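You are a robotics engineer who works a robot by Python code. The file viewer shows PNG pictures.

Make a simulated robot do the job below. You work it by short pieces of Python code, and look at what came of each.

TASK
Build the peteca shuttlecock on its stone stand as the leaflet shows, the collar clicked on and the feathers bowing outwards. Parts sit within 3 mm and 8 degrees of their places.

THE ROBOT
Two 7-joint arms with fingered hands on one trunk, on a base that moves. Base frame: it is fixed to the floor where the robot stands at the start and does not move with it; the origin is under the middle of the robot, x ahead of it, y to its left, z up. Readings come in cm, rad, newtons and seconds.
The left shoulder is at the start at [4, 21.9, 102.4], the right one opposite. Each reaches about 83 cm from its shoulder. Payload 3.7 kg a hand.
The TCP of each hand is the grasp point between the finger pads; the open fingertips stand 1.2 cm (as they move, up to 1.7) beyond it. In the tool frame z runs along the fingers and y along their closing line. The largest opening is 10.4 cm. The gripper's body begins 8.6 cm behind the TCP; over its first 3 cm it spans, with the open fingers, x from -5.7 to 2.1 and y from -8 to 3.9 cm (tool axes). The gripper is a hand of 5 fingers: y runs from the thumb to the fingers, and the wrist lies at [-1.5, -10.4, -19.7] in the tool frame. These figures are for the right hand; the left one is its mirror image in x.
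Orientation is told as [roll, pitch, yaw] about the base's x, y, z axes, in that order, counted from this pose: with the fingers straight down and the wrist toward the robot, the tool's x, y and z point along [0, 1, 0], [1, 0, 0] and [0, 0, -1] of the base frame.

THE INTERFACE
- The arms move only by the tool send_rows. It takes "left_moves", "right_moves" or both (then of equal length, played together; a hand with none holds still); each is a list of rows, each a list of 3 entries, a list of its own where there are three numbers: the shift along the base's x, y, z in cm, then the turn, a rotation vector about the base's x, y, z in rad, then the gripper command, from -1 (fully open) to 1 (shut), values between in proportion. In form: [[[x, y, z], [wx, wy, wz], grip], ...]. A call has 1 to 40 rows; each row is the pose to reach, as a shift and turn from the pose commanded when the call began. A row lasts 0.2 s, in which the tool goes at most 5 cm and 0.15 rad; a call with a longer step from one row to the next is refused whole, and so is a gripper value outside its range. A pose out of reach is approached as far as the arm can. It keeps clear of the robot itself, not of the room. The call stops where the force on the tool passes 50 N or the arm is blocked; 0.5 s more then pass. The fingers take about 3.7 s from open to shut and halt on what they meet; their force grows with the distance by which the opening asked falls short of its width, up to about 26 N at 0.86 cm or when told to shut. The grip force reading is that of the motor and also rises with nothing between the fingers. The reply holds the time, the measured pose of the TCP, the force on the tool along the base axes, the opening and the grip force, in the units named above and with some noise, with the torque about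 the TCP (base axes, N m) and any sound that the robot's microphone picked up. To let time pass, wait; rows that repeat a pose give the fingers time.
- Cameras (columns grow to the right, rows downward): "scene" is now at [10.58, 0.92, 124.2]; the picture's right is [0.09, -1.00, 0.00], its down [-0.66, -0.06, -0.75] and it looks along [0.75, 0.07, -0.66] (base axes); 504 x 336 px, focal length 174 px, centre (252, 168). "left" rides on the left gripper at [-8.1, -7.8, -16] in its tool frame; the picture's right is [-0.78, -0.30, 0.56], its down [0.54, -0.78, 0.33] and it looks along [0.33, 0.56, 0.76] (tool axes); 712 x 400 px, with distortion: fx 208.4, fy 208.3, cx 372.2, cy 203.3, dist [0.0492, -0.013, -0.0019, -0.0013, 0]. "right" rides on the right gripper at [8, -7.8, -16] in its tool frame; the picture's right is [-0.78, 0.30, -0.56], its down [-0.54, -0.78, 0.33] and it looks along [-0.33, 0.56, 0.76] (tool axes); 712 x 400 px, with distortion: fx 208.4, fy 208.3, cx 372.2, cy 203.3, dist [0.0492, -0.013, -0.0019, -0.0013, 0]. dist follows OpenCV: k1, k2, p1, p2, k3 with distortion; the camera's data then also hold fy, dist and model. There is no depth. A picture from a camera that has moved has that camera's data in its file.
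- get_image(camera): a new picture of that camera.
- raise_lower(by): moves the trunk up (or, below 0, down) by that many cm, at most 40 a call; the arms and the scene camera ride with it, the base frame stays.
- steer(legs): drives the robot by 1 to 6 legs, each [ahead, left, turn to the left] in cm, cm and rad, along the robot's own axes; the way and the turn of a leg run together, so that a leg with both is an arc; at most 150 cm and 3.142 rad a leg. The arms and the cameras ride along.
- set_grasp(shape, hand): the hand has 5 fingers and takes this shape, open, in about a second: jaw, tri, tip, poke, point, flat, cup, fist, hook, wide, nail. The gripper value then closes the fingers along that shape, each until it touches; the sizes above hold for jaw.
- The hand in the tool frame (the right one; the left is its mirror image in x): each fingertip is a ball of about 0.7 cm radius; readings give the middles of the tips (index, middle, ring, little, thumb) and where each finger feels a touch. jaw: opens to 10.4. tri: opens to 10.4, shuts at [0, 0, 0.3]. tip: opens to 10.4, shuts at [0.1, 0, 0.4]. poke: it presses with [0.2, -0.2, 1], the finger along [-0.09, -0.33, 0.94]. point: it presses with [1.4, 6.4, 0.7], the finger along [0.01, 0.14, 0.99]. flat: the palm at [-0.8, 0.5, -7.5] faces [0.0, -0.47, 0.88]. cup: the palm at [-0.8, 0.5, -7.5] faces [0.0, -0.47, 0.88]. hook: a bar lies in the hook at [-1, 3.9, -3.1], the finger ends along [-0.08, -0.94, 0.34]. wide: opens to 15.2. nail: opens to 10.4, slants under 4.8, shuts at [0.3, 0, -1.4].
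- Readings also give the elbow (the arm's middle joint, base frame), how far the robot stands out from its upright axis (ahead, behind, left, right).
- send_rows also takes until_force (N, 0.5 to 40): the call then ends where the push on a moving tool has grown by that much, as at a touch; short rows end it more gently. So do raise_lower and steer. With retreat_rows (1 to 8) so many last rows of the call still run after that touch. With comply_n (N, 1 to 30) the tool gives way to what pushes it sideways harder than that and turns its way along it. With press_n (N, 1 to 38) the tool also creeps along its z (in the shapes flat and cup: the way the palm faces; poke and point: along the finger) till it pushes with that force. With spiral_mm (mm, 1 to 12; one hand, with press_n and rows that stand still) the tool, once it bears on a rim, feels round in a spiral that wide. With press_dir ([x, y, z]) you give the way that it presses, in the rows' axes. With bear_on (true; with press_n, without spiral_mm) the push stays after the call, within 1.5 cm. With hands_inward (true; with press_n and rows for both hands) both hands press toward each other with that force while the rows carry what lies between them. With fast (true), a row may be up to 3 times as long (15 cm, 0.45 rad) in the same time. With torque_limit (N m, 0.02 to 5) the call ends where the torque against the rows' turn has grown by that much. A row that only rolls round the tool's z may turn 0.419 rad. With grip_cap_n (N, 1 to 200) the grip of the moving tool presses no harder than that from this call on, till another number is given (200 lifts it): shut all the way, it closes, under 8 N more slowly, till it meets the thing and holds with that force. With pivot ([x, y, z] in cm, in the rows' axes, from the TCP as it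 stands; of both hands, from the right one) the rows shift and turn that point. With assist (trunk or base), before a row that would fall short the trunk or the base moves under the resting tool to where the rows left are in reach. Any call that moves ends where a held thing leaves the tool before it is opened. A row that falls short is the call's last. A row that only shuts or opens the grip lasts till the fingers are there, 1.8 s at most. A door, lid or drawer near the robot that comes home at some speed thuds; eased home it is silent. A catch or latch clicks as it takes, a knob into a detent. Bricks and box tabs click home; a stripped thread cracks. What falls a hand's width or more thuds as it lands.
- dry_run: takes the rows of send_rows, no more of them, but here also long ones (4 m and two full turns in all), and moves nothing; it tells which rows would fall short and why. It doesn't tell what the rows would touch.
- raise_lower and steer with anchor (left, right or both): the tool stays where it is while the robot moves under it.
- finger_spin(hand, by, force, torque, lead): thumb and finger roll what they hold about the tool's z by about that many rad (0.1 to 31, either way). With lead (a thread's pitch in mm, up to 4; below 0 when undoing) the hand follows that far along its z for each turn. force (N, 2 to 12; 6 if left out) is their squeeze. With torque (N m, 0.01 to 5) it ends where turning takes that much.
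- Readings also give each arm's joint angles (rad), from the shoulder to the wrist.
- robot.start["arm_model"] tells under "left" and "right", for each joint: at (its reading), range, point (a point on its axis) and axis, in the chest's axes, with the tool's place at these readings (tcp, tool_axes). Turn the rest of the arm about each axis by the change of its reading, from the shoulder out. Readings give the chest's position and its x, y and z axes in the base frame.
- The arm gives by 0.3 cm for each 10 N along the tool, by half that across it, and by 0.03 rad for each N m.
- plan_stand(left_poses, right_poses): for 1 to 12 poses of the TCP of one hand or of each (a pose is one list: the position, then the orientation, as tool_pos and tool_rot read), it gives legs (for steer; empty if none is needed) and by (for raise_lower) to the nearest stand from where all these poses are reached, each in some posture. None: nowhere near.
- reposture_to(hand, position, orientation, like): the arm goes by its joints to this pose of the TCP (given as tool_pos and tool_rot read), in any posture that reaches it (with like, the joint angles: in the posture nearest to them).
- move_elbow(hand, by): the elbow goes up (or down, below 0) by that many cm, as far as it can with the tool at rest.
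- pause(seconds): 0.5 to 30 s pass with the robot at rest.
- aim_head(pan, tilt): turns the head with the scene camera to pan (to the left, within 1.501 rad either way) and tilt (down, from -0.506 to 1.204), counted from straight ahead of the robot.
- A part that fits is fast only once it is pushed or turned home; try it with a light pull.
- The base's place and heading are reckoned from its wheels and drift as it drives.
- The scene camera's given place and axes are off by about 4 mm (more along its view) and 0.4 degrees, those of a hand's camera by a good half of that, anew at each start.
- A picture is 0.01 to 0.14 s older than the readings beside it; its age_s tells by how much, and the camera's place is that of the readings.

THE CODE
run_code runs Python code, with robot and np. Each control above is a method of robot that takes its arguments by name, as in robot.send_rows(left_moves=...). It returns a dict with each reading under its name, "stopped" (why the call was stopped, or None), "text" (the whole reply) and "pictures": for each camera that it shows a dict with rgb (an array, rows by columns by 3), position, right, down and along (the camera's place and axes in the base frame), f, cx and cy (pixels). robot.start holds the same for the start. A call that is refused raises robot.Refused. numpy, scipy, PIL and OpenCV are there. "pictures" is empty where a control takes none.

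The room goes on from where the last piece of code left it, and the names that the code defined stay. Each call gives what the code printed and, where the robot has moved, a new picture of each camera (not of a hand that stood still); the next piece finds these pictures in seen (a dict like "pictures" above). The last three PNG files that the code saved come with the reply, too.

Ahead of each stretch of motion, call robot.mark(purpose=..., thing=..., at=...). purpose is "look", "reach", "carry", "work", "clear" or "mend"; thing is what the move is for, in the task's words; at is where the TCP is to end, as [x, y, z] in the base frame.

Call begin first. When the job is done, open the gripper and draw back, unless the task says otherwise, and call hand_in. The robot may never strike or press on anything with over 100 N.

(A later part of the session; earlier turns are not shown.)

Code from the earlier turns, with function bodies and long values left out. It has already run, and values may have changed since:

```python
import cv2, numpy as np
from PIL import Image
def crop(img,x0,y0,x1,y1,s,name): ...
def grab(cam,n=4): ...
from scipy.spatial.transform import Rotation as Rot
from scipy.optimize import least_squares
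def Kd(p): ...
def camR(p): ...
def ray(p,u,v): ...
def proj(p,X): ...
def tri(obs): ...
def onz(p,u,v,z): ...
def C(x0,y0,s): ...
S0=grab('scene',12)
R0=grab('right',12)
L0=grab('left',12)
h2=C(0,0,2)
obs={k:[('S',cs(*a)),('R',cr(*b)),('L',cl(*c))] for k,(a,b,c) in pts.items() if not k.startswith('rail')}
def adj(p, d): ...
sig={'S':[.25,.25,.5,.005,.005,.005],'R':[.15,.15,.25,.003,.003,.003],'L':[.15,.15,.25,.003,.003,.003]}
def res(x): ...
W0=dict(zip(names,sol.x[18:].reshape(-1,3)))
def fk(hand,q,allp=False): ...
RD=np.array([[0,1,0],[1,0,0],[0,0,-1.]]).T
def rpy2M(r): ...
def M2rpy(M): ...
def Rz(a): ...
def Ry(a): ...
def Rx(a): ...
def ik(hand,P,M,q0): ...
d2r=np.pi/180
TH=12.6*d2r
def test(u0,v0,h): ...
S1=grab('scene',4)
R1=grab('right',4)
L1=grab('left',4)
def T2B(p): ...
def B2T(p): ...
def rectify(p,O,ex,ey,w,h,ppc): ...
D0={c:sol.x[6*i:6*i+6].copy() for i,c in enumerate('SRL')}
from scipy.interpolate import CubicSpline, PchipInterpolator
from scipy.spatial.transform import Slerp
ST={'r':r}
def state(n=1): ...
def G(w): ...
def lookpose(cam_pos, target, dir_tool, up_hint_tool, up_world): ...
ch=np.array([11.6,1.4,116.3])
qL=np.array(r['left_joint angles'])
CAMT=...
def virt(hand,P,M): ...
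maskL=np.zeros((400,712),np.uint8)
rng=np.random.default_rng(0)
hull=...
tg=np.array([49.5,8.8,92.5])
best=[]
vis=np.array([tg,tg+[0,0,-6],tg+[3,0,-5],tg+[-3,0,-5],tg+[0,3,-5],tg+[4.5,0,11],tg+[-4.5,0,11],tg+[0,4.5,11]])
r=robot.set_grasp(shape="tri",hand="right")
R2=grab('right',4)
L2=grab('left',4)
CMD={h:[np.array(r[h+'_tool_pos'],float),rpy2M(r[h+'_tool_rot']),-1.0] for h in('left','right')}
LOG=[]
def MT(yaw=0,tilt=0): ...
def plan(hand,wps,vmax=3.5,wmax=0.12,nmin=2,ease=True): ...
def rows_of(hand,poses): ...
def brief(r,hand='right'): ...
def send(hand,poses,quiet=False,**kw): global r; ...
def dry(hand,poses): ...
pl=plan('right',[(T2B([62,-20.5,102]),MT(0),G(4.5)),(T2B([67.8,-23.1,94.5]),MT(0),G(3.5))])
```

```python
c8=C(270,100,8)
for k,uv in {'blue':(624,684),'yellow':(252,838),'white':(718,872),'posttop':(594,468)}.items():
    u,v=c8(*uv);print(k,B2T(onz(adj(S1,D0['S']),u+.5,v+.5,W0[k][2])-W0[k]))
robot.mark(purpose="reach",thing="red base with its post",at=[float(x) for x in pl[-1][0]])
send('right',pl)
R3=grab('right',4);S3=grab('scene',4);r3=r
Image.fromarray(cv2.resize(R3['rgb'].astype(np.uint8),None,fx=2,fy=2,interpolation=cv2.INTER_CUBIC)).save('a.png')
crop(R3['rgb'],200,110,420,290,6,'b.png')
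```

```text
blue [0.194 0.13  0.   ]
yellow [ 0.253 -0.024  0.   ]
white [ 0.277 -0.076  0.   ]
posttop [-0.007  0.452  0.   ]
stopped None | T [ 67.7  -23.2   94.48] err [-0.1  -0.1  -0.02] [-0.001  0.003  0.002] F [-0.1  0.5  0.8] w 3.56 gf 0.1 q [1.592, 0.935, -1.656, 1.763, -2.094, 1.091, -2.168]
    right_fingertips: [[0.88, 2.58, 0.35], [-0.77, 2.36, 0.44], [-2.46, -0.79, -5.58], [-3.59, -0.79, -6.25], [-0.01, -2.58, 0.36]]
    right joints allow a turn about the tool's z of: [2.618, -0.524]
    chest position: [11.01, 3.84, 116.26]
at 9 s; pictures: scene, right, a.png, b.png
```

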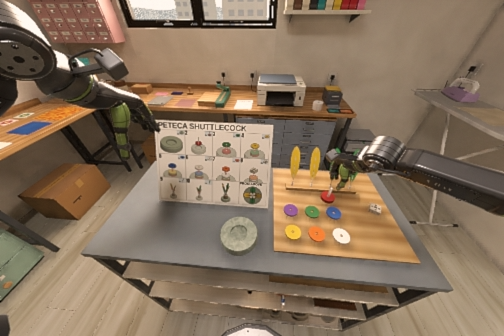

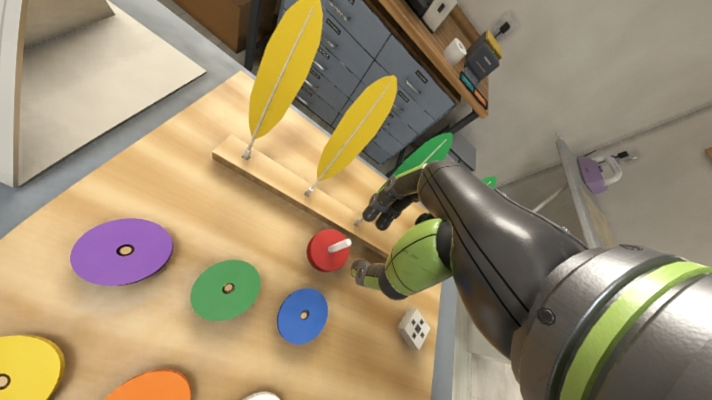

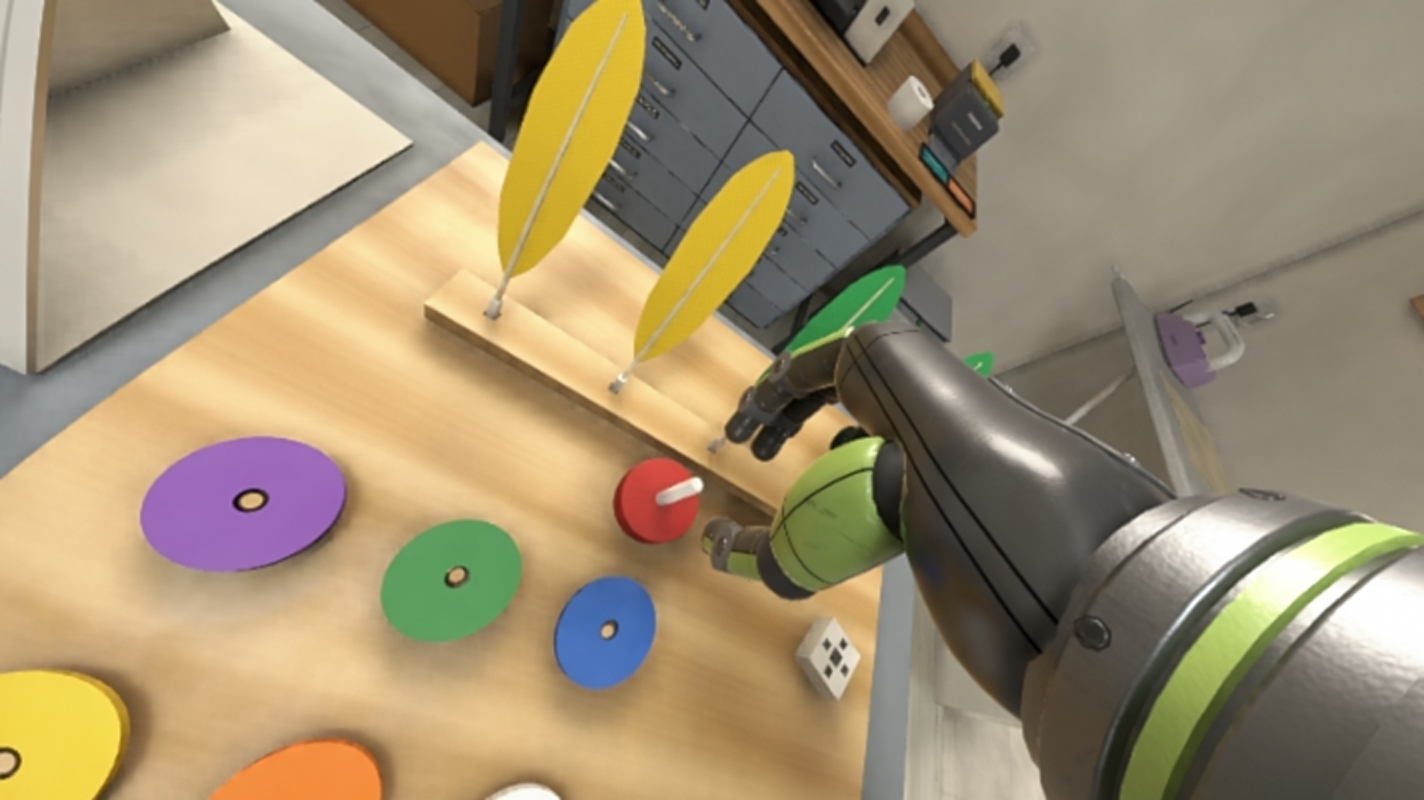

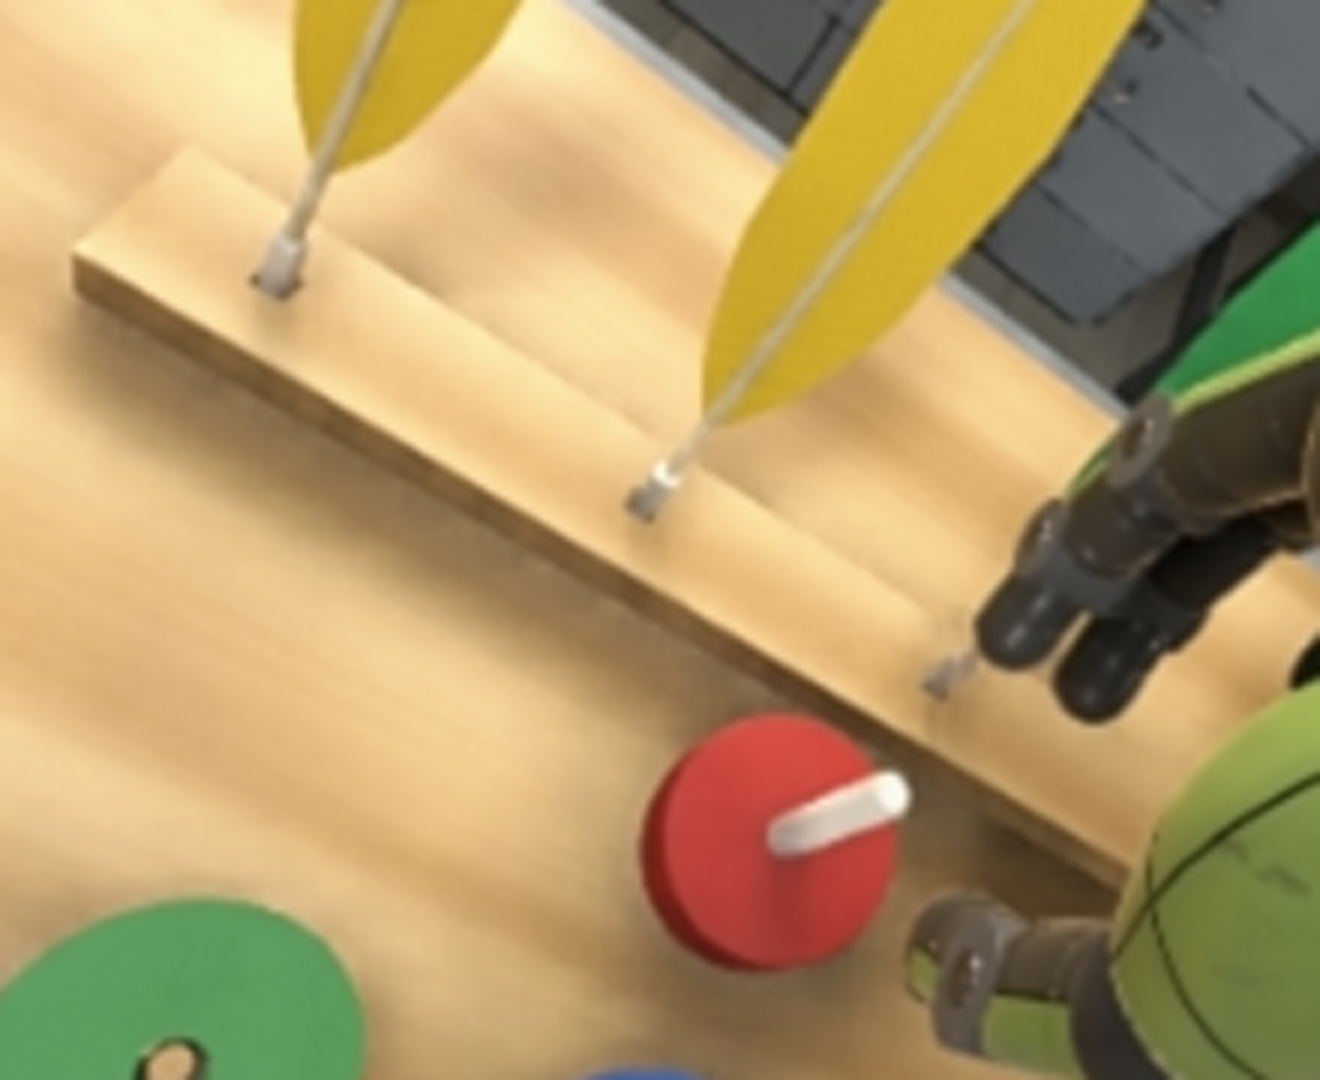

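```python
from scipy import ndimage as ndi
# pixel convention from here on: continuous coordinates, pixel centre at +0.5
def samp(p,uv):
    uv=np.asarray(uv,float);sh=uv.shape[:-1];uv=uv.reshape(-1,2)-.5
    return np.stack([ndi.map_coordinates(p['rgb'][...,c].astype(np.float32),[uv[:,1],uv[:,0]],order=1,mode='nearest') for c in range(3)],-1).reshape(sh+(3,))
def topview(p,cT,half,ppc):
    O=T2B([cT[0]+half,cT[1]+half,cT[2]]);return rectify(p,O,T2B([0,-1,0]),T2B([-1,0,0]),2*half,2*half,ppc)
def holecentre(p,XB):
    cT=B2T(XB);ppc=40
    for it in range(2):
        im=topview(p,cT,2,ppc).astype(float);yy,xx=np.mgrid[:4*ppc,:4*ppc];rr=np.hypot(xx+.5-2*ppc,yy+.5-2*ppc)/ppc
        col=np.median(im[(rr>1.1)&(rr<1.7)],0);d=np.linalg.norm(im-col,axis=2)*(rr<(1.4 if it==0 else 1.0))
        w=np.clip(d/d.max()*4-.6,0,1);cx=(w*(xx+.5)).sum()/w.sum();cy=(w*(yy+.5)).sum()/w.sum()
        cT=cT+np.array([2-cy/ppc,2-cx/ppc,0])
    return proj(p,T2B(cT))[0]
V={'S0':S0,'R0':R0,'L0':L0,'S1':S1,'R1':R1,'L1':L1,'S3':S3,'R2':R2,'L2':L2,'R3':R3}
OB={k:[(c+'0',np.array(uv)+.5,.5) for c,uv in v] for k,v in obs.items() if k not in('screw',)}
discs=['purple','green','blue','yellow','orange','white']
for k in discs:
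    OB[k]=[]
    for n,p in V.items():
        q=adj(p,D0[n[0]]);uv=proj(q,W0[k])[0]
        if not(12<uv[0]<700 and 10<uv[1]<385) or (k=='white' and n in('R1','R2')): continue
        OB[k].append((n,holecentre(q,W0[k]),.25))
def add(k,n,uv,s=.5): OB.setdefault(k,[]).append((n,np.array(uv)+.5,s))
c6=C(200,110,6)
add('posttop','R3',c6(892,792),.3);add('posttop','S1',c8(595,467))
add('y1foot','R3',c6(277,283));add('y2foot','R3',c6(645,504));add('y2tip','R3',h2(788,152));add('g1tip','R3',h2(903,267));add('g2tip','R3',h2(991,354))
add('y1foot','S1',c8(227,465));add('y2foot','S1',c8(400,474));add('g2foot','S1',c8(753,492))
add('y1tip','S1',c8(276,83));add('y2tip','S1',c8(465,90));add('g1tip','S1',c8(657,97));add('g2tip','S1',c8(850,105))
add('collar','R3',h2(836,657),.4);add('collar','S1',c8(1016,639))
add('leafBR','R3',h2(27,372));add('boardBL','R3',h2(482,140));add('roll','R3',h2(919,91));add('benchcorner','R3',h2(977,226))
add('leafBR','R1',(291,201));add('leafBR','L1',(604,155));add('leafTR','R1',(368,94));add('boardFL','R1',(262,266))
DC={c:D0[c].copy() for c in 'SRL'};W=dict(W0)
def bundle():
    global W,DC,DV
    names=[k for k in OB if len(OB[k])>1];vs=list(V)
    for k in names:
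        if k not in W: W[k]=tri([(adj(V[n],DC[n[0]]),*uv) for n,uv,s in OB[k]])[0]
    byv={n:[(i,uv,s) for i,k in enumerate(names) for m,uv,s in OB[k] if m==n] for n in vs}
    nv=len(vs)
    def res(x):
        X=x[21+6*nv:].reshape(-1,3);out=[]
        for j,n in enumerate(vs):
            dv=x[21+6*j:27+6*j];out.append(dv/np.array([.03,.03,.03,.001,.001,.001]))
            if not byv[n]: continue
            p=adj(V[n],x[6*'SRL'.index(n[0]):][:6]+dv);idx=[b[0] for b in byv[n]];Y=X[idx]
            if n[1:]=='0': Y=Y@Rz(x[20]).T+[x[18],x[19],0]
            out.append(((proj(p,Y)-np.array([b[1] for b in byv[n]]))/np.array([b[2] for b in byv[n]])[:,None]).ravel())
        for i,c in enumerate('SRL'): out.append(x[6*i:6*i+6]/sig[c])
        out.append(x[18:21]/[.4,.4,.01]);return np.concatenate(out)
    x0=np.r_[DC['S'],DC['R'],DC['L'],np.zeros(3+6*nv),np.array([W[k] for k in names]).ravel()]
    s=least_squares(res,x0,loss='soft_l1',x_scale='jac');x=s.x
    DC={c:x[6*i:6*i+6] for i,c in enumerate('SRL')};W.update(dict(zip(names,x[21+6*nv:].reshape(-1,3))));DV={n:x[21+6*j:27+6*j] for j,n in enumerate(vs)}
    sd=np.sqrt(np.diag(np.linalg.inv(s.jac.T@s.jac)))
    with np.printoptions(precision=4): print(DC,'\nsd',sd[:18].reshape(3,6),'odo',x[18:21],'rms',np.sqrt(np.mean(s.fun**2)))
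    for i,k in enumerate(names): print(k,B2T(W[k]).round(2),sd[21+6*nv+3*i:][:3].round(2))
bundle()
def cam(p,c): return adj(p,DC[c])
def overlay(p,box,s,curves=(),points=(),name='a.png',gain=1):
    x0,y0,x1,y1=box;im=np.clip(gain*cv2.resize(p['rgb'][y0:y1,x0:x1].astype(np.float32),None,fx=s,fy=s,interpolation=cv2.INTER_CUBIC),0,255).astype(np.uint8).copy()
    for Xs in curves:
        uv=(proj(p,Xs)-[x0,y0])*s-.5;cv2.polylines(im,[np.round(uv*16).astype(np.int32)],False,(255,0,255),1,cv2.LINE_AA,4)
    for X in points:
        uv=(proj(p,X)[0]-[x0,y0])*s-.5;cv2.drawMarker(im,tuple(int(round(a)) for a in uv),(0,255,255),cv2.MARKER_CROSS,11,1)
    if name: Image.fromarray(im).save(name)
    return im
def circ(c,rad,M=np.eye(3),n=60):
    a=np.linspace(0,2*np.pi,n+1);return np.array(c)+rad*(np.cos(a)[:,None]*M[:,0]+np.sin(a)[:,None]*M[:,1])
def ball(p,c,rad):
    a=c-p['position'];a/=np.linalg.norm(a);e=np.cross(a,[0,0,1.]);e/=np.linalg.norm(e);return circ(c,rad,np.array([e,np.cross(a,e),a]).T)
def tips(r,h='right'): return np.array(r[h+'_fingertips'])@rpy2M(r[h+'_tool_rot']).T+r[h+'_tool_pos']
p=cam(R3,'R');c=W['posttop'].copy();c[2]=W['postbase'][2]
overlay(p,(270,170,450,355),6,[ball(p,t,.7) for t in tips(r3)]+[circ(c,2.5),circ(W['posttop'],.4),circ(W['blue'],2.5),circ(W['blue'],.5)],[W['collar'],c])
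Image.fromarray(np.hstack([topview(p,B2T(W['collar']),3.5,90),topview(p,B2T(W['purple']),3.5,90)])).save('b.png')
```

```text
{'S': array([ 0.1167, -0.2764,  0.073 ,  0.0073, -0.0007, -0.0013]), 'R': array([-0.0622,  0.1442,  0.3227,  0.0007,  0.0013,  0.0019]), 'L': array([-0.1373,  0.0075, -0.0881, -0.0026, -0.0005, -0.0023])} 
sd [[0.1727 0.2195 0.2276 0.0028 0.0024 0.0025]
 [0.1346 0.1769 0.2209 0.0015 0.0017 0.0025]
 [0.1825 0.1293 0.2068 0.0031 0.0024 0.0025]] odo [-0.1563  0.0434 -0.0027] rms 0.4934186127646128
purple [60.77 -8.21 86.16] [0.18 0.16 0.23]
green [ 60.81 -15.76  86.07] [0.18 0.16 0.24]
blue [ 61.06 -23.26  86.05] [0.19 0.17 0.24]
yellow [52.31 -8.34 86.13] [0.19 0.16 0.26]
orange [ 52.39 -15.84  86.15] [0.19 0.17 0.25]
white [ 52.44 -23.45  86.12] [0.2  0.18 0.25]
postbase [ 68.29 -22.87  86.22] [0.31 0.22 0.35]
posttop [ 68.24 -22.85  90.82] [0.21 0.18 0.28]
y1foot [72.83 -9.57 86.26] [0.21 0.17 0.28]
y2foot [ 73.   -17.12  86.2 ] [0.23 0.17 0.29]
g2foot [ 73.05 -32.1   86.28] [0.35 0.25 0.34]
y1tip [ 78.32  -9.42 101.54] [0.35 0.17 0.28]
y2tip [ 78.51 -16.92 101.39] [0.28 0.17 0.24]
boardFL [46.32 -2.44 84.62] [0.19 0.17 0.32]
leafBR [61.89  0.08 84.5 ] [0.18 0.16 0.24]
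leafTR [ 76.99  -0.01 110.49] [0.46 0.18 0.32]
above [63.86  5.88 88.83] [0.27 0.18 0.38]
stand [49.66  8.86 87.21] [0.2  0.18 0.33]
l_or [68.48 15.91 96.69] [0.3  0.22 0.33]
l_ye [ 72.95   5.87 104.24] [0.32 0.18 0.28]
g1tip [ 78.87 -24.46 101.24] [0.68 0.23 0.36]
g2tip [ 79.1  -32.   101.12] [0.42 0.25 0.27]
collar [ 64.45 -38.59  86.49] [0.22 0.24 0.29]
boardBL [84.41 -1.88 84.62] [0.32 0.25 0.36]
roll [180.18 -40.2   82.18] [3.49 0.37 1.  ]
benchcorner [166.26 -69.68  78.01] [3.85 1.   1.26]
at 9 s; pictures: a.png, b.png
```

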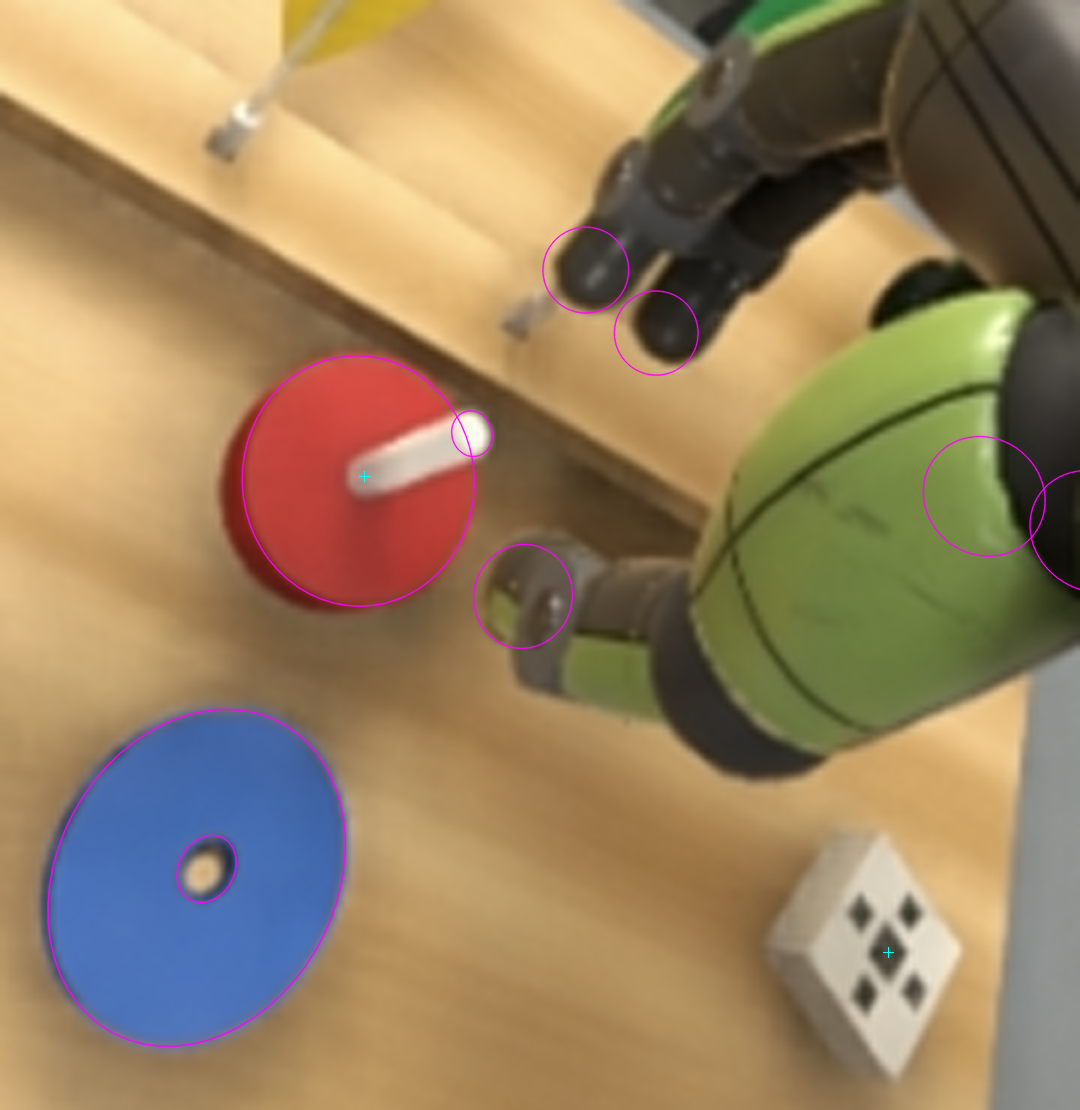

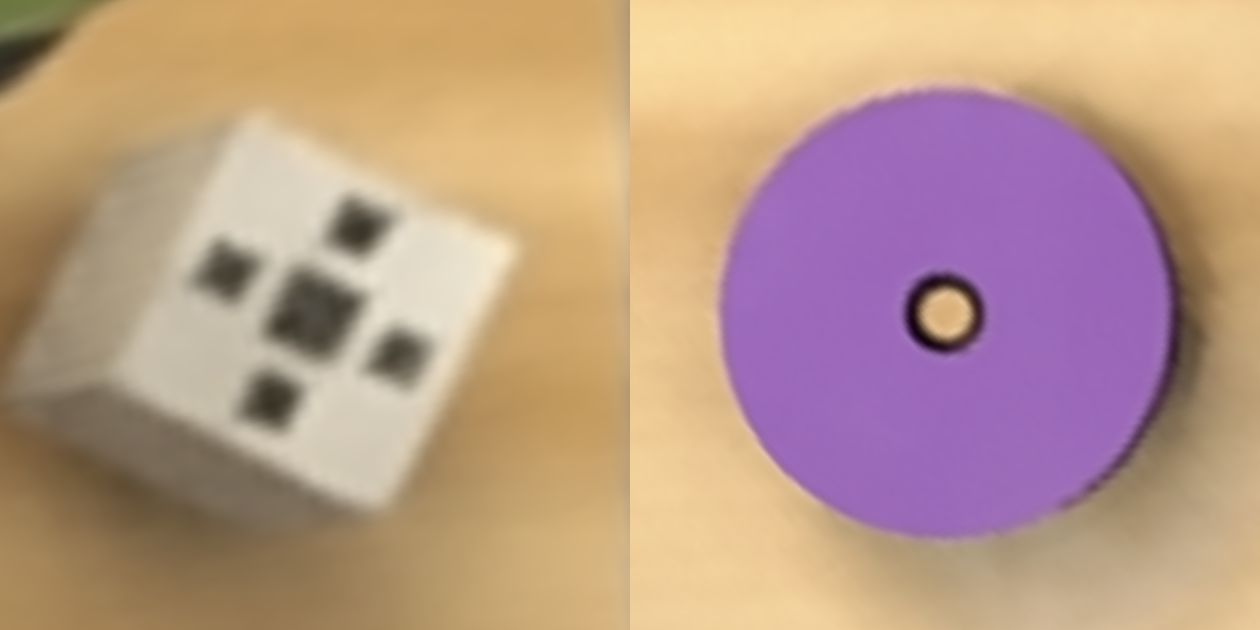

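```python
def cam_in_tool(p,r,h):
    M=rpy2M(r[h+'_tool_rot']);return M.T@(p['position']-np.array(r[h+'_tool_pos'])),camR(p)@M
reads=[(R0,robot.start),(R1,{'right_tool_pos':[47.02,4.22,119.02],'right_tool_rot':[-.001,.006,.221]}),(R2,{'right_tool_pos':[47.12,4.11,118.98],'right_tool_rot':[-.003,.001,.222]}),(R3,r3)]
with np.printoptions(precision=4):
    for p,rr in reads:
        t,A=cam_in_tool(p,rr,'right');print(t,A.ravel())
print(seen['right']['position'],R3['position'],r3['pictures'].keys())
readsL=[(L0,robot.start),(L1,{'left_tool_pos':[46.58,42.23,116.2],'left_tool_rot':[-.002,.004,.223]}),(L2,{'left_tool_pos':[46.54,42.09,116.27],'left_tool_rot':[-.002,.003,.223]}),(grab('left',1),r3)]
for p,rr in readsL:
    t,A=cam_in_tool(p,rr,'left');print(t,A.ravel(),p['position'])
```

```text
[  8.046   -7.8819 -15.9462] [-0.7752  0.2969 -0.5575 -0.5357 -0.7767  0.3313 -0.3347  0.5555  0.7612]
[  8.0111  -7.8139 -15.9414] [-0.7748  0.2965 -0.5584 -0.5361 -0.7762  0.3317 -0.3351  0.5564  0.7604]
[  7.9806  -7.789  -15.9862] [-0.7769  0.2973 -0.555  -0.5344 -0.7775  0.3315 -0.333   0.5541  0.763 ]
[  8.1414  -7.8026 -16.1248] [-0.7755  0.2959 -0.5577 -0.5349 -0.7772  0.3315 -0.3354  0.5553  0.761 ]
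[ 61.77  -1.62 110.62] [ 61.77  -1.62 110.62] dict_keys([])
[ -8.184  -7.886 -16.13 ] [-0.776 -0.293  0.558  0.533 -0.778  0.333  0.337  0.556  0.76 ] [ 35.32  21.59 132.43]
[ -7.947  -7.94  -16.113] [-0.776 -0.298  0.556  0.536 -0.776  0.332  0.333  0.555  0.762] [ 40.65  32.77 132.36]
[ -8.042  -7.955 -16.03 ] [-0.775 -0.297  0.558  0.536 -0.776  0.333  0.334  0.557  0.761] [ 40.6   32.53 132.34]
[ -8.082  -7.688 -16.201] [-0.774 -0.297  0.559  0.537 -0.775  0.332  0.334  0.557  0.76 ] [ 40.77  32.49 132.49]
at 9 s; pictures: none, as the robot has not moved
```

```python
L3=grab('left',4)
def shift(a,b,box):
    x0,y0,x1,y1=box;A=cv2.cvtColor(a['rgb'][y0:y1,x0:x1].astype(np.float32),cv2.COLOR_RGB2GRAY);B=cv2.cvtColor(b['rgb'][y0:y1,x0:x1].astype(np.float32),cv2.COLOR_RGB2GRAY)
    Wm=np.eye(2,3,dtype=np.float32);cc_,Wm=cv2.findTransformECC(A,B,Wm,cv2.MOTION_TRANSLATION,(3,100,1e-6),None,3);return Wm[:,2],cc_
for k in('stand','above','purple','l_ye'):
    uv=proj(cam(L2,'L'),W[k])[0];x,y=uv.astype(int);b=(x-30,y-30,min(x+30,712),y+30)
    print(k,'L2->L3',shift(L2,L3,b),proj(cam(L3,'L'),W[k])[0]-uv,'L2->L1',shift(L2,L1,b),proj(cam(L1,'L'),W[k])[0]-uv)
print(r3['left_tool_pos'],r3['left_tool_rot'],r3['left_joint angles'],r3['chest axes'])
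def fkread(r,h):
    A=np.array(r['chest axes']).T;P,M=fk(h,r[h+'_joint angles']);return A@P+r['chest position'],A@M
for rr in(robot.start,ST['r'],r3):
    for h in('left','right'):
        P,M=fkread(rr,h);print(h,P-rr[h+'_tool_pos'],M2rpy(M)-rr[h+'_tool_rot'])
```

```text
stand L2->L3 (array([-0.529,  0.235], dtype=float32), 0.9422492021126796) [0.626 1.328] L2->L1 (array([0.942, 0.173], dtype=float32), 0.9658166659539212) [ 1.355 -0.738]
above L2->L3 (array([-0.361,  0.304], dtype=float32), 0.9706504555206097) [0.451 1.194] L2->L1 (array([ 0.677, -0.096], dtype=float32), 0.9983182525852243) [ 1.157 -0.806]
purple L2->L3 (array([-0.736,  0.359], dtype=float32), 0.9516220514748681) [0.468 1.281] L2->L1 (array([ 0.901, -0.159], dtype=float32), 0.989052747280268) [ 1.316 -0.919]
l_ye L2->L3 (array([-0.444,  0.543], dtype=float32), 0.8890961361414659) [0.342 1.712] L2->L1 (array([ 0.893, -0.4  ], dtype=float32), 0.9333279780551547) [ 1.624 -1.329]
[46.44, 42.03, 116.25] [-0.002, 0.003, 0.223] [1.733, 1.161, -1.033, 2.016, 1.44, -1.73, 0.794] [[0.9755, 0.2198, -0.0019], [-0.2198, 0.9755, -0.0003], [0.0018, 0.0007, 1.0]]
left [-0.113 -0.135  0.269] [ 0.003 -0.002  0.003]
right [-0.062 -0.227  0.197] [ 0.    -0.002 -0.002]
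left [-0.058 -0.159  0.1  ] [-0.    -0.002 -0.001]
right [-0.036 -0.234  0.037] [ 0.    -0.003  0.   ]
left [-0.059 -0.022  0.193] [ 0.002 -0.001 -0.001]
right [-0.081 -0.058  0.271] [ 0.001 -0.002  0.001]
at 9 s; pictures: none, as the robot has not moved
```

```python
def mark(purpose,thing,P): robot.mark(purpose=purpose,thing=thing,at=[round(float(x),1) for x in P])
def hold(hand,g,n=1): return [(CMD[hand][0],CMD[hand][1],g)]*n
tgt=T2B([68.33,-22.97,89.6])
mark("reach","red base with its post",tgt)
send('right',plan('right',[(T2B([68.3,-22.98,92.3]),None,None),(tgt,None,G(2.4))],vmax=1.6))
R4=grab('right',2);r4=r
p=cam(R4,'R');c=W['posttop'].copy();c[2]=W['postbase'][2]
overlay(p,(290,170,440,310),7,[ball(p,t,.6) for t in tips(r)[[0,1,4]]]+[circ(c,2.5),circ(W['posttop'],.4)],[c]);
```

```text
stopped None | T [ 68.02 -22.94  89.71] err [-0.31  0.03  0.11] [-0.003  0.003  0.002] F [ 0.4  1.  -0.5] w 2.6 gf 0.5 q [1.497, 0.908, -1.684, 1.724, -2.19, 1.012, -2.114]
    right_fingertips: [[0.95, 1.9, 0.37], [-0.93, 1.94, 0.28], [-2.46, -0.79, -5.58], [-3.71, -0.81, -6.18], [-0.01, -1.77, 0.22]]
    right joints allow a turn about the tool's z of: [2.443, -0.524]
    chest position: [11.01, 3.84, 116.26]
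at 11 s; pictures: scene, right, a.png
```

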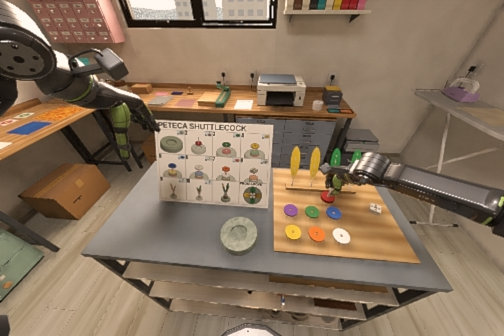

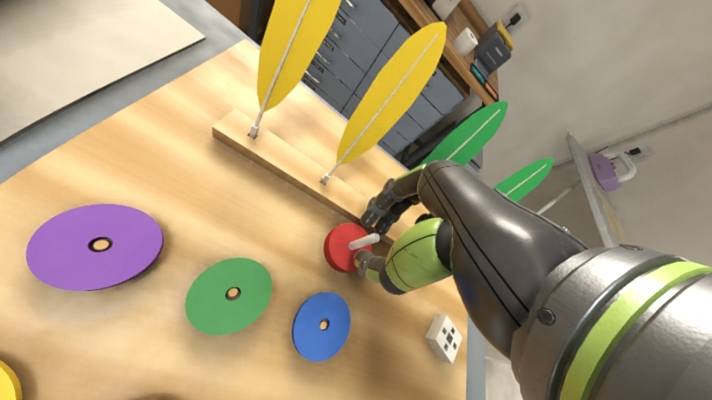

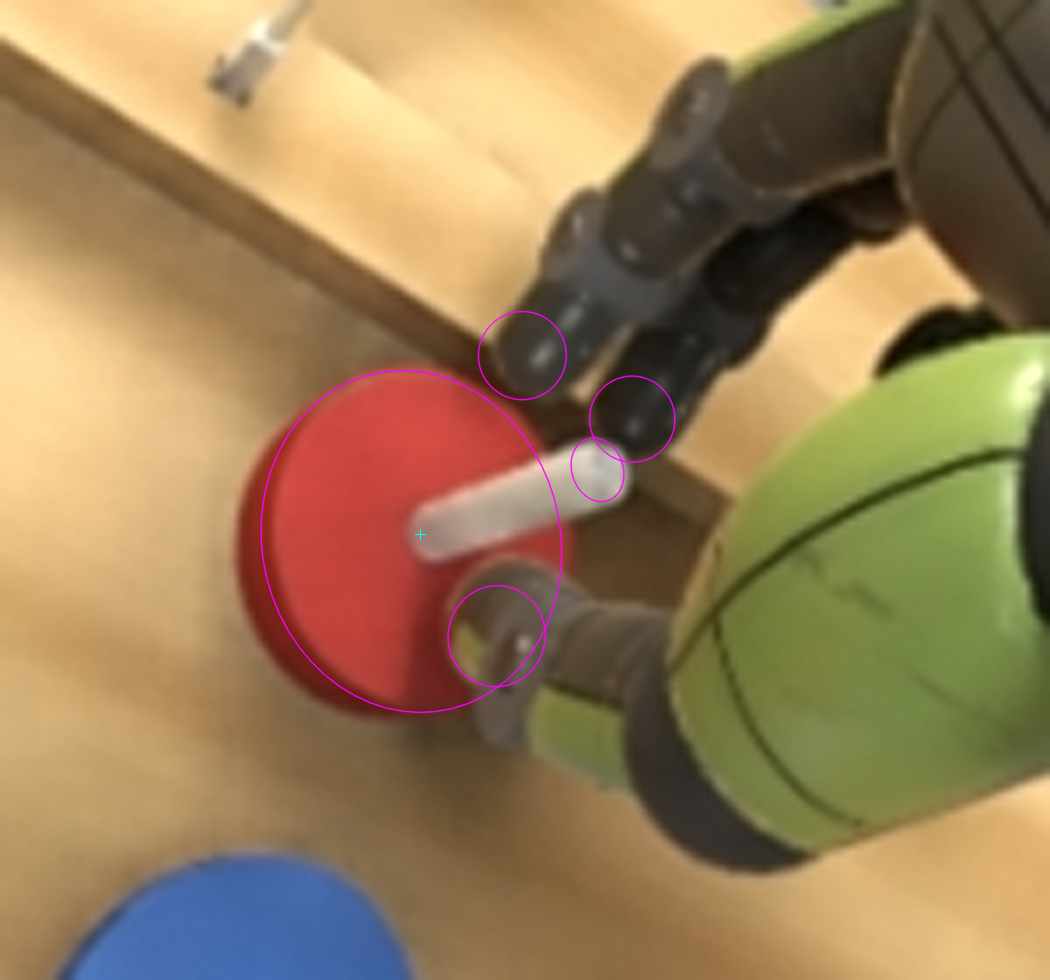

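```python
send('right',hold('right',1.0,2),grip_cap_n=5)
R5=grab('right',2);r5=r
p=cam(R5,'R')
overlay(p,(290,170,440,310),7,[ball(p,t,.6) for t in tips(r)[[0,1,4]]]+[circ(c,2.5),circ(W['posttop'],.4)],[c]);
```

```text
stopped None | T [ 68.02 -22.95  89.74] err [-0.31  0.02  0.14] [-0.003  0.003  0.002] F [ 0.  -0.3  0.2] w 0.13 gf 3.3 q [1.499, 0.908, -1.684, 1.726, -2.19, 1.012, -2.114]
    right_mean force: [0.35, -0.04, 0.09]
    right_fingertips: [[0.81, 0.7, 0.37], [-0.88, 0.59, 0.35], [-2.55, -0.68, -5.9], [-3.56, -0.82, -6.6], [-0.01, -0.78, 0.34]]
    right_touch: [[0.46, 0.4, 0.45], [-0.28, 0.31, 0.28], -, -, [0.05, -0.18, 0.23]]
    right joints allow a turn about the tool's z of: [2.443, -0.524]
    chest position: [11.01, 3.84, 116.25]
at 12 s; pictures: scene, right, a.png
```

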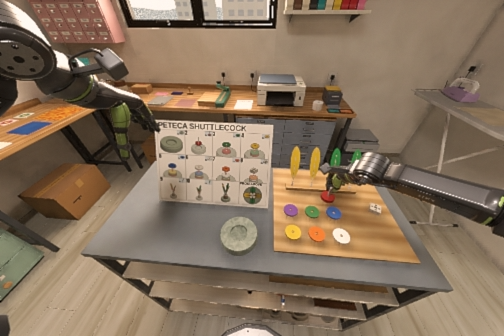

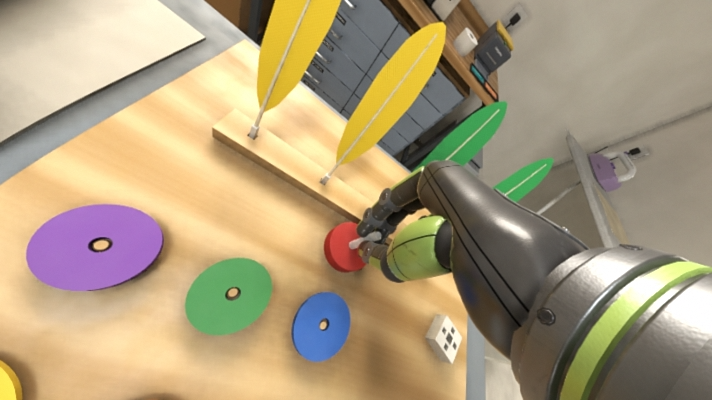

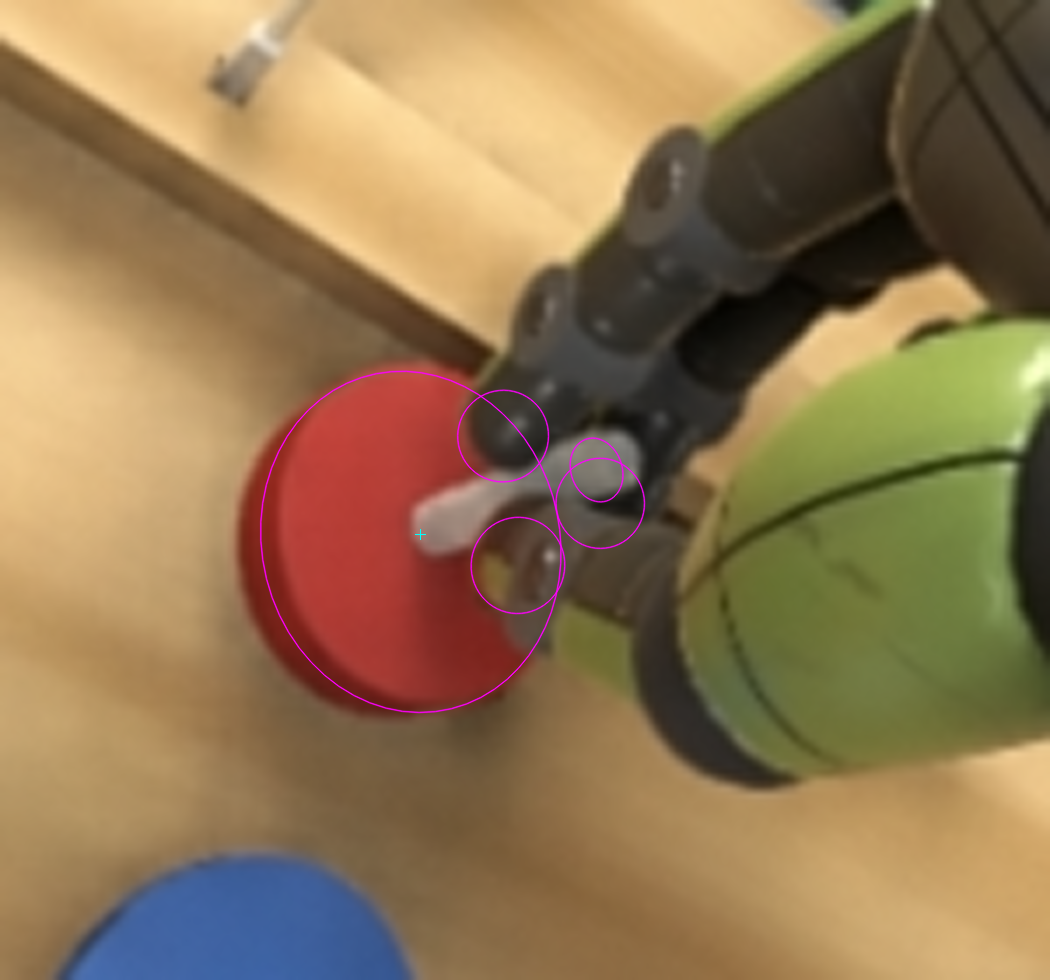

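```python
from scipy.optimize import minimize
tg=np.array([49.6,8.9,92.5])
vis=np.array([tg,tg+[3,0,-5],tg+[-3,0,-5],tg+[0,3,-5],tg+[4,0,9],tg+[-4,0,9],tg+[0,4,9],tg+[0,-2.5,6]])
dm=ndi.distance_transform_edt(1-maskL)-ndi.distance_transform_edt(maskL)
def evalL(x,show=False):
    cp=x[:3];M=Rot.from_rotvec(x[3:]/20).as_matrix()@RD;P=cp-M@CAMT['left'][0];H=hull@M.T+P;p=virt('left',P,M);uv=proj(p,vis)
    d=np.linalg.norm(tg-cp);a=(tg-cp)/d;e1=np.cross(a,[0,0,1]);e1/=np.linalg.norm(e1);e2=np.cross(a,e1)
    J=np.array([proj(p,tg+.1*e)[0]-uv[0] for e in(e1,e2)]);el=np.arcsin(-a[2])/d2r;az=np.arctan2(a[0],-a[1])/d2r
    cl_=[H[:,2].min()-88,H[:,1].min()-22,(61.8+(H[:,2]-84.1)*.56-H[:,0]).min()-5,(700-uv[:,0].max())/10,(390-uv[:,1].max())/10,(uv[:,1].min()-10)/10,(ndi.map_coordinates(dm,uv.T[::-1],order=1,mode='nearest').min()-10)/10,el-36,cp[1]-26]
    if show: print('cam',cp,'P',P,'rv',x[3:]/20,'el az d',el,az,d,'res',np.linalg.norm(J,axis=1),uv[0],np.round(cl_,1));return P,M
    return -np.log(abs(np.linalg.det(J)))+0.0006*az**2+sum(min(0,c)**2 for c in cl_)+0.2*np.sum((x[3:]/20)**2)
s=minimize(evalL,np.r_[42.5,27.5,107.5,20*np.array([-.47,-.33,-.08])],method='Nelder-Mead',options={'maxiter':4000})
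PL,ML=evalL(s.x,True)
PLw,MLw=T2B(PL),Rz(TH)@ML
plL=plan('left',[(PLw,MLw,G(1.0))]);dry('left',plL)
plR=plan('right',[(T2B([68.2,-22.9,93]),None,None),(T2B([58,-9,96.5]),MT(15),None),(T2B([49.55,8.8,94.2]),MT(35),None)],vmax=3);dry('right',plR);
```

```text
cam [ 43.085  25.963 109.699] P [57.109 28.494 96.306] rv [-0.111 -0.289 -0.351] el az d 43.27833334737552 20.898593790849837 25.08811320986257 res [2.357 1.55 ] [652.789 134.359] [ 6.3  2.2  1.9 -0.  18.4 -0.  17.8  7.3 -0. ]
9 rows: every row is in reach
left fingertips at the last pose, as now bent (base frame): [[54.8, 38.9, 97.9], [55.2, 40.6, 97.8], [55.4, 42.3, 98.1], [54.8, 44.0, 99.7], [43.8, 40.9, 94.5]]
17 rows: every row is in reach
right fingertips at the last pose, as now bent (base frame): [[46.0, 20.4, 94.0], [47.1, 19.1, 94.1], [47.5, 17.0, 100.3], [48.3, 16.2, 100.9], [45.6, 18.6, 94.1]]
at 12 s; pictures: scene
```

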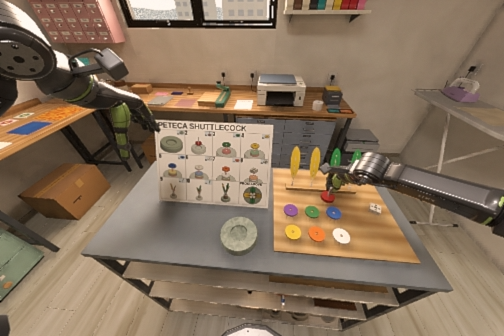

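```python
PL,ML=evalL(np.r_[43.0,26.5,107.3,20*np.array([-.21,-.29,-.33])],True)
PLw,MLw=T2B(PL),Rz(TH)@ML
plL=plan('left',[(PLw,MLw,None)],nmin=len(plR))
ft=np.array(r['left_fingertips'])@ML.T+PL;clr=61.9+(ft[:,2]-84.5)*.58-ft[:,0];print(ft,clr)
assert clr.min()>4.5 and len(plL)==len(plR)
mark("carry","red base with its post",plR[-1][0])
r=robot.send_rows(left_moves=rows_of('left',plL),right_moves=rows_of('right',plR));LOG.append(r)
CMD['left']=list(plL[-1]);CMD['right']=list(plR[-1]);brief(r);brief(r,'left');r6=r
R6=grab('right',4);L6=grab('left',4);S6=grab('scene',4)
crop(R6['rgb'],250,170,430,330,6,'a.png');crop(L6['rgb'],480,30,712,300,4,'b.png')
```

```text
cam [ 43.   26.5 107.3] P [56.788 27.772 93.49 ] rv [-0.21 -0.29 -0.33] el az d 38.21575366890766 20.55604521958347 23.924046480476502 res [2.336 1.609] [639.323 134.261] [ 2.9  2.7  0.4  0.5 18.2 -1.6 16.3  2.2  0.5]
[[61.887 25.475 95.132]
 [62.629 26.931 94.769]
 [63.131 28.63  95.004]
 [62.964 30.635 96.402]
 [51.472 29.409 91.486]] [ 6.18   5.227  4.861  5.839 14.48 ]
stopped None | T [49.22  8.75 94.31] err [-0.33 -0.05  0.11] [-0.002  0.007  0.001] F [ 0.5 -0.   0.2] w 0.0 gf 3.8 q [1.576, 0.283, -1.653, 2.087, -2.224, 1.286, -1.833]
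    right_fingertips: [[0.81, 0.7, 0.37], [-0.94, 0.49, 0.34], [-2.51, -0.56, -6.23], [-3.65, -0.69, -6.75], [-0.01, -0.78, 0.34]]
    right_touch: [[0.42, 0.34, 0.41], [-0.29, 0.33, 0.26], -, -, [0.05, -0.1, 0.29]]
    left joints allow a turn about the tool's z of: [0.0, -2.269]
    right joints allow a turn about the tool's z of: [5.934, -0.698]
    chest position: [10.91, 3.92, 116.42]
stopped None | T [56.57 27.91 93.56] err [-0.22  0.14  0.07] [ 0.001  0.003 -0.006] F [0.4 0.1 0.3] w 10.36 gf 0.1 q [1.037, 1.47, -1.293, 2.189, 0.909, -0.482, 0.756]
    right_fingertips: [[0.81, 0.7, 0.37], [-0.94, 0.49, 0.34], [-2.51, -0.56, -6.23], [-3.65, -0.69, -6.75], [-0.01, -0.78, 0.34]]
    right_touch: [[0.42, 0.34, 0.41], [-0.29, 0.33, 0.26], -, -, [0.05, -0.1, 0.29]]
    left joints allow a turn about the tool's z of: [0.0, -2.269]
    right joints allow a turn about the tool's z of: [5.934, -0.698]
    chest position: [10.91, 3.92, 116.42]
at 17 s; pictures: scene, right, left, a.png, b.png
```

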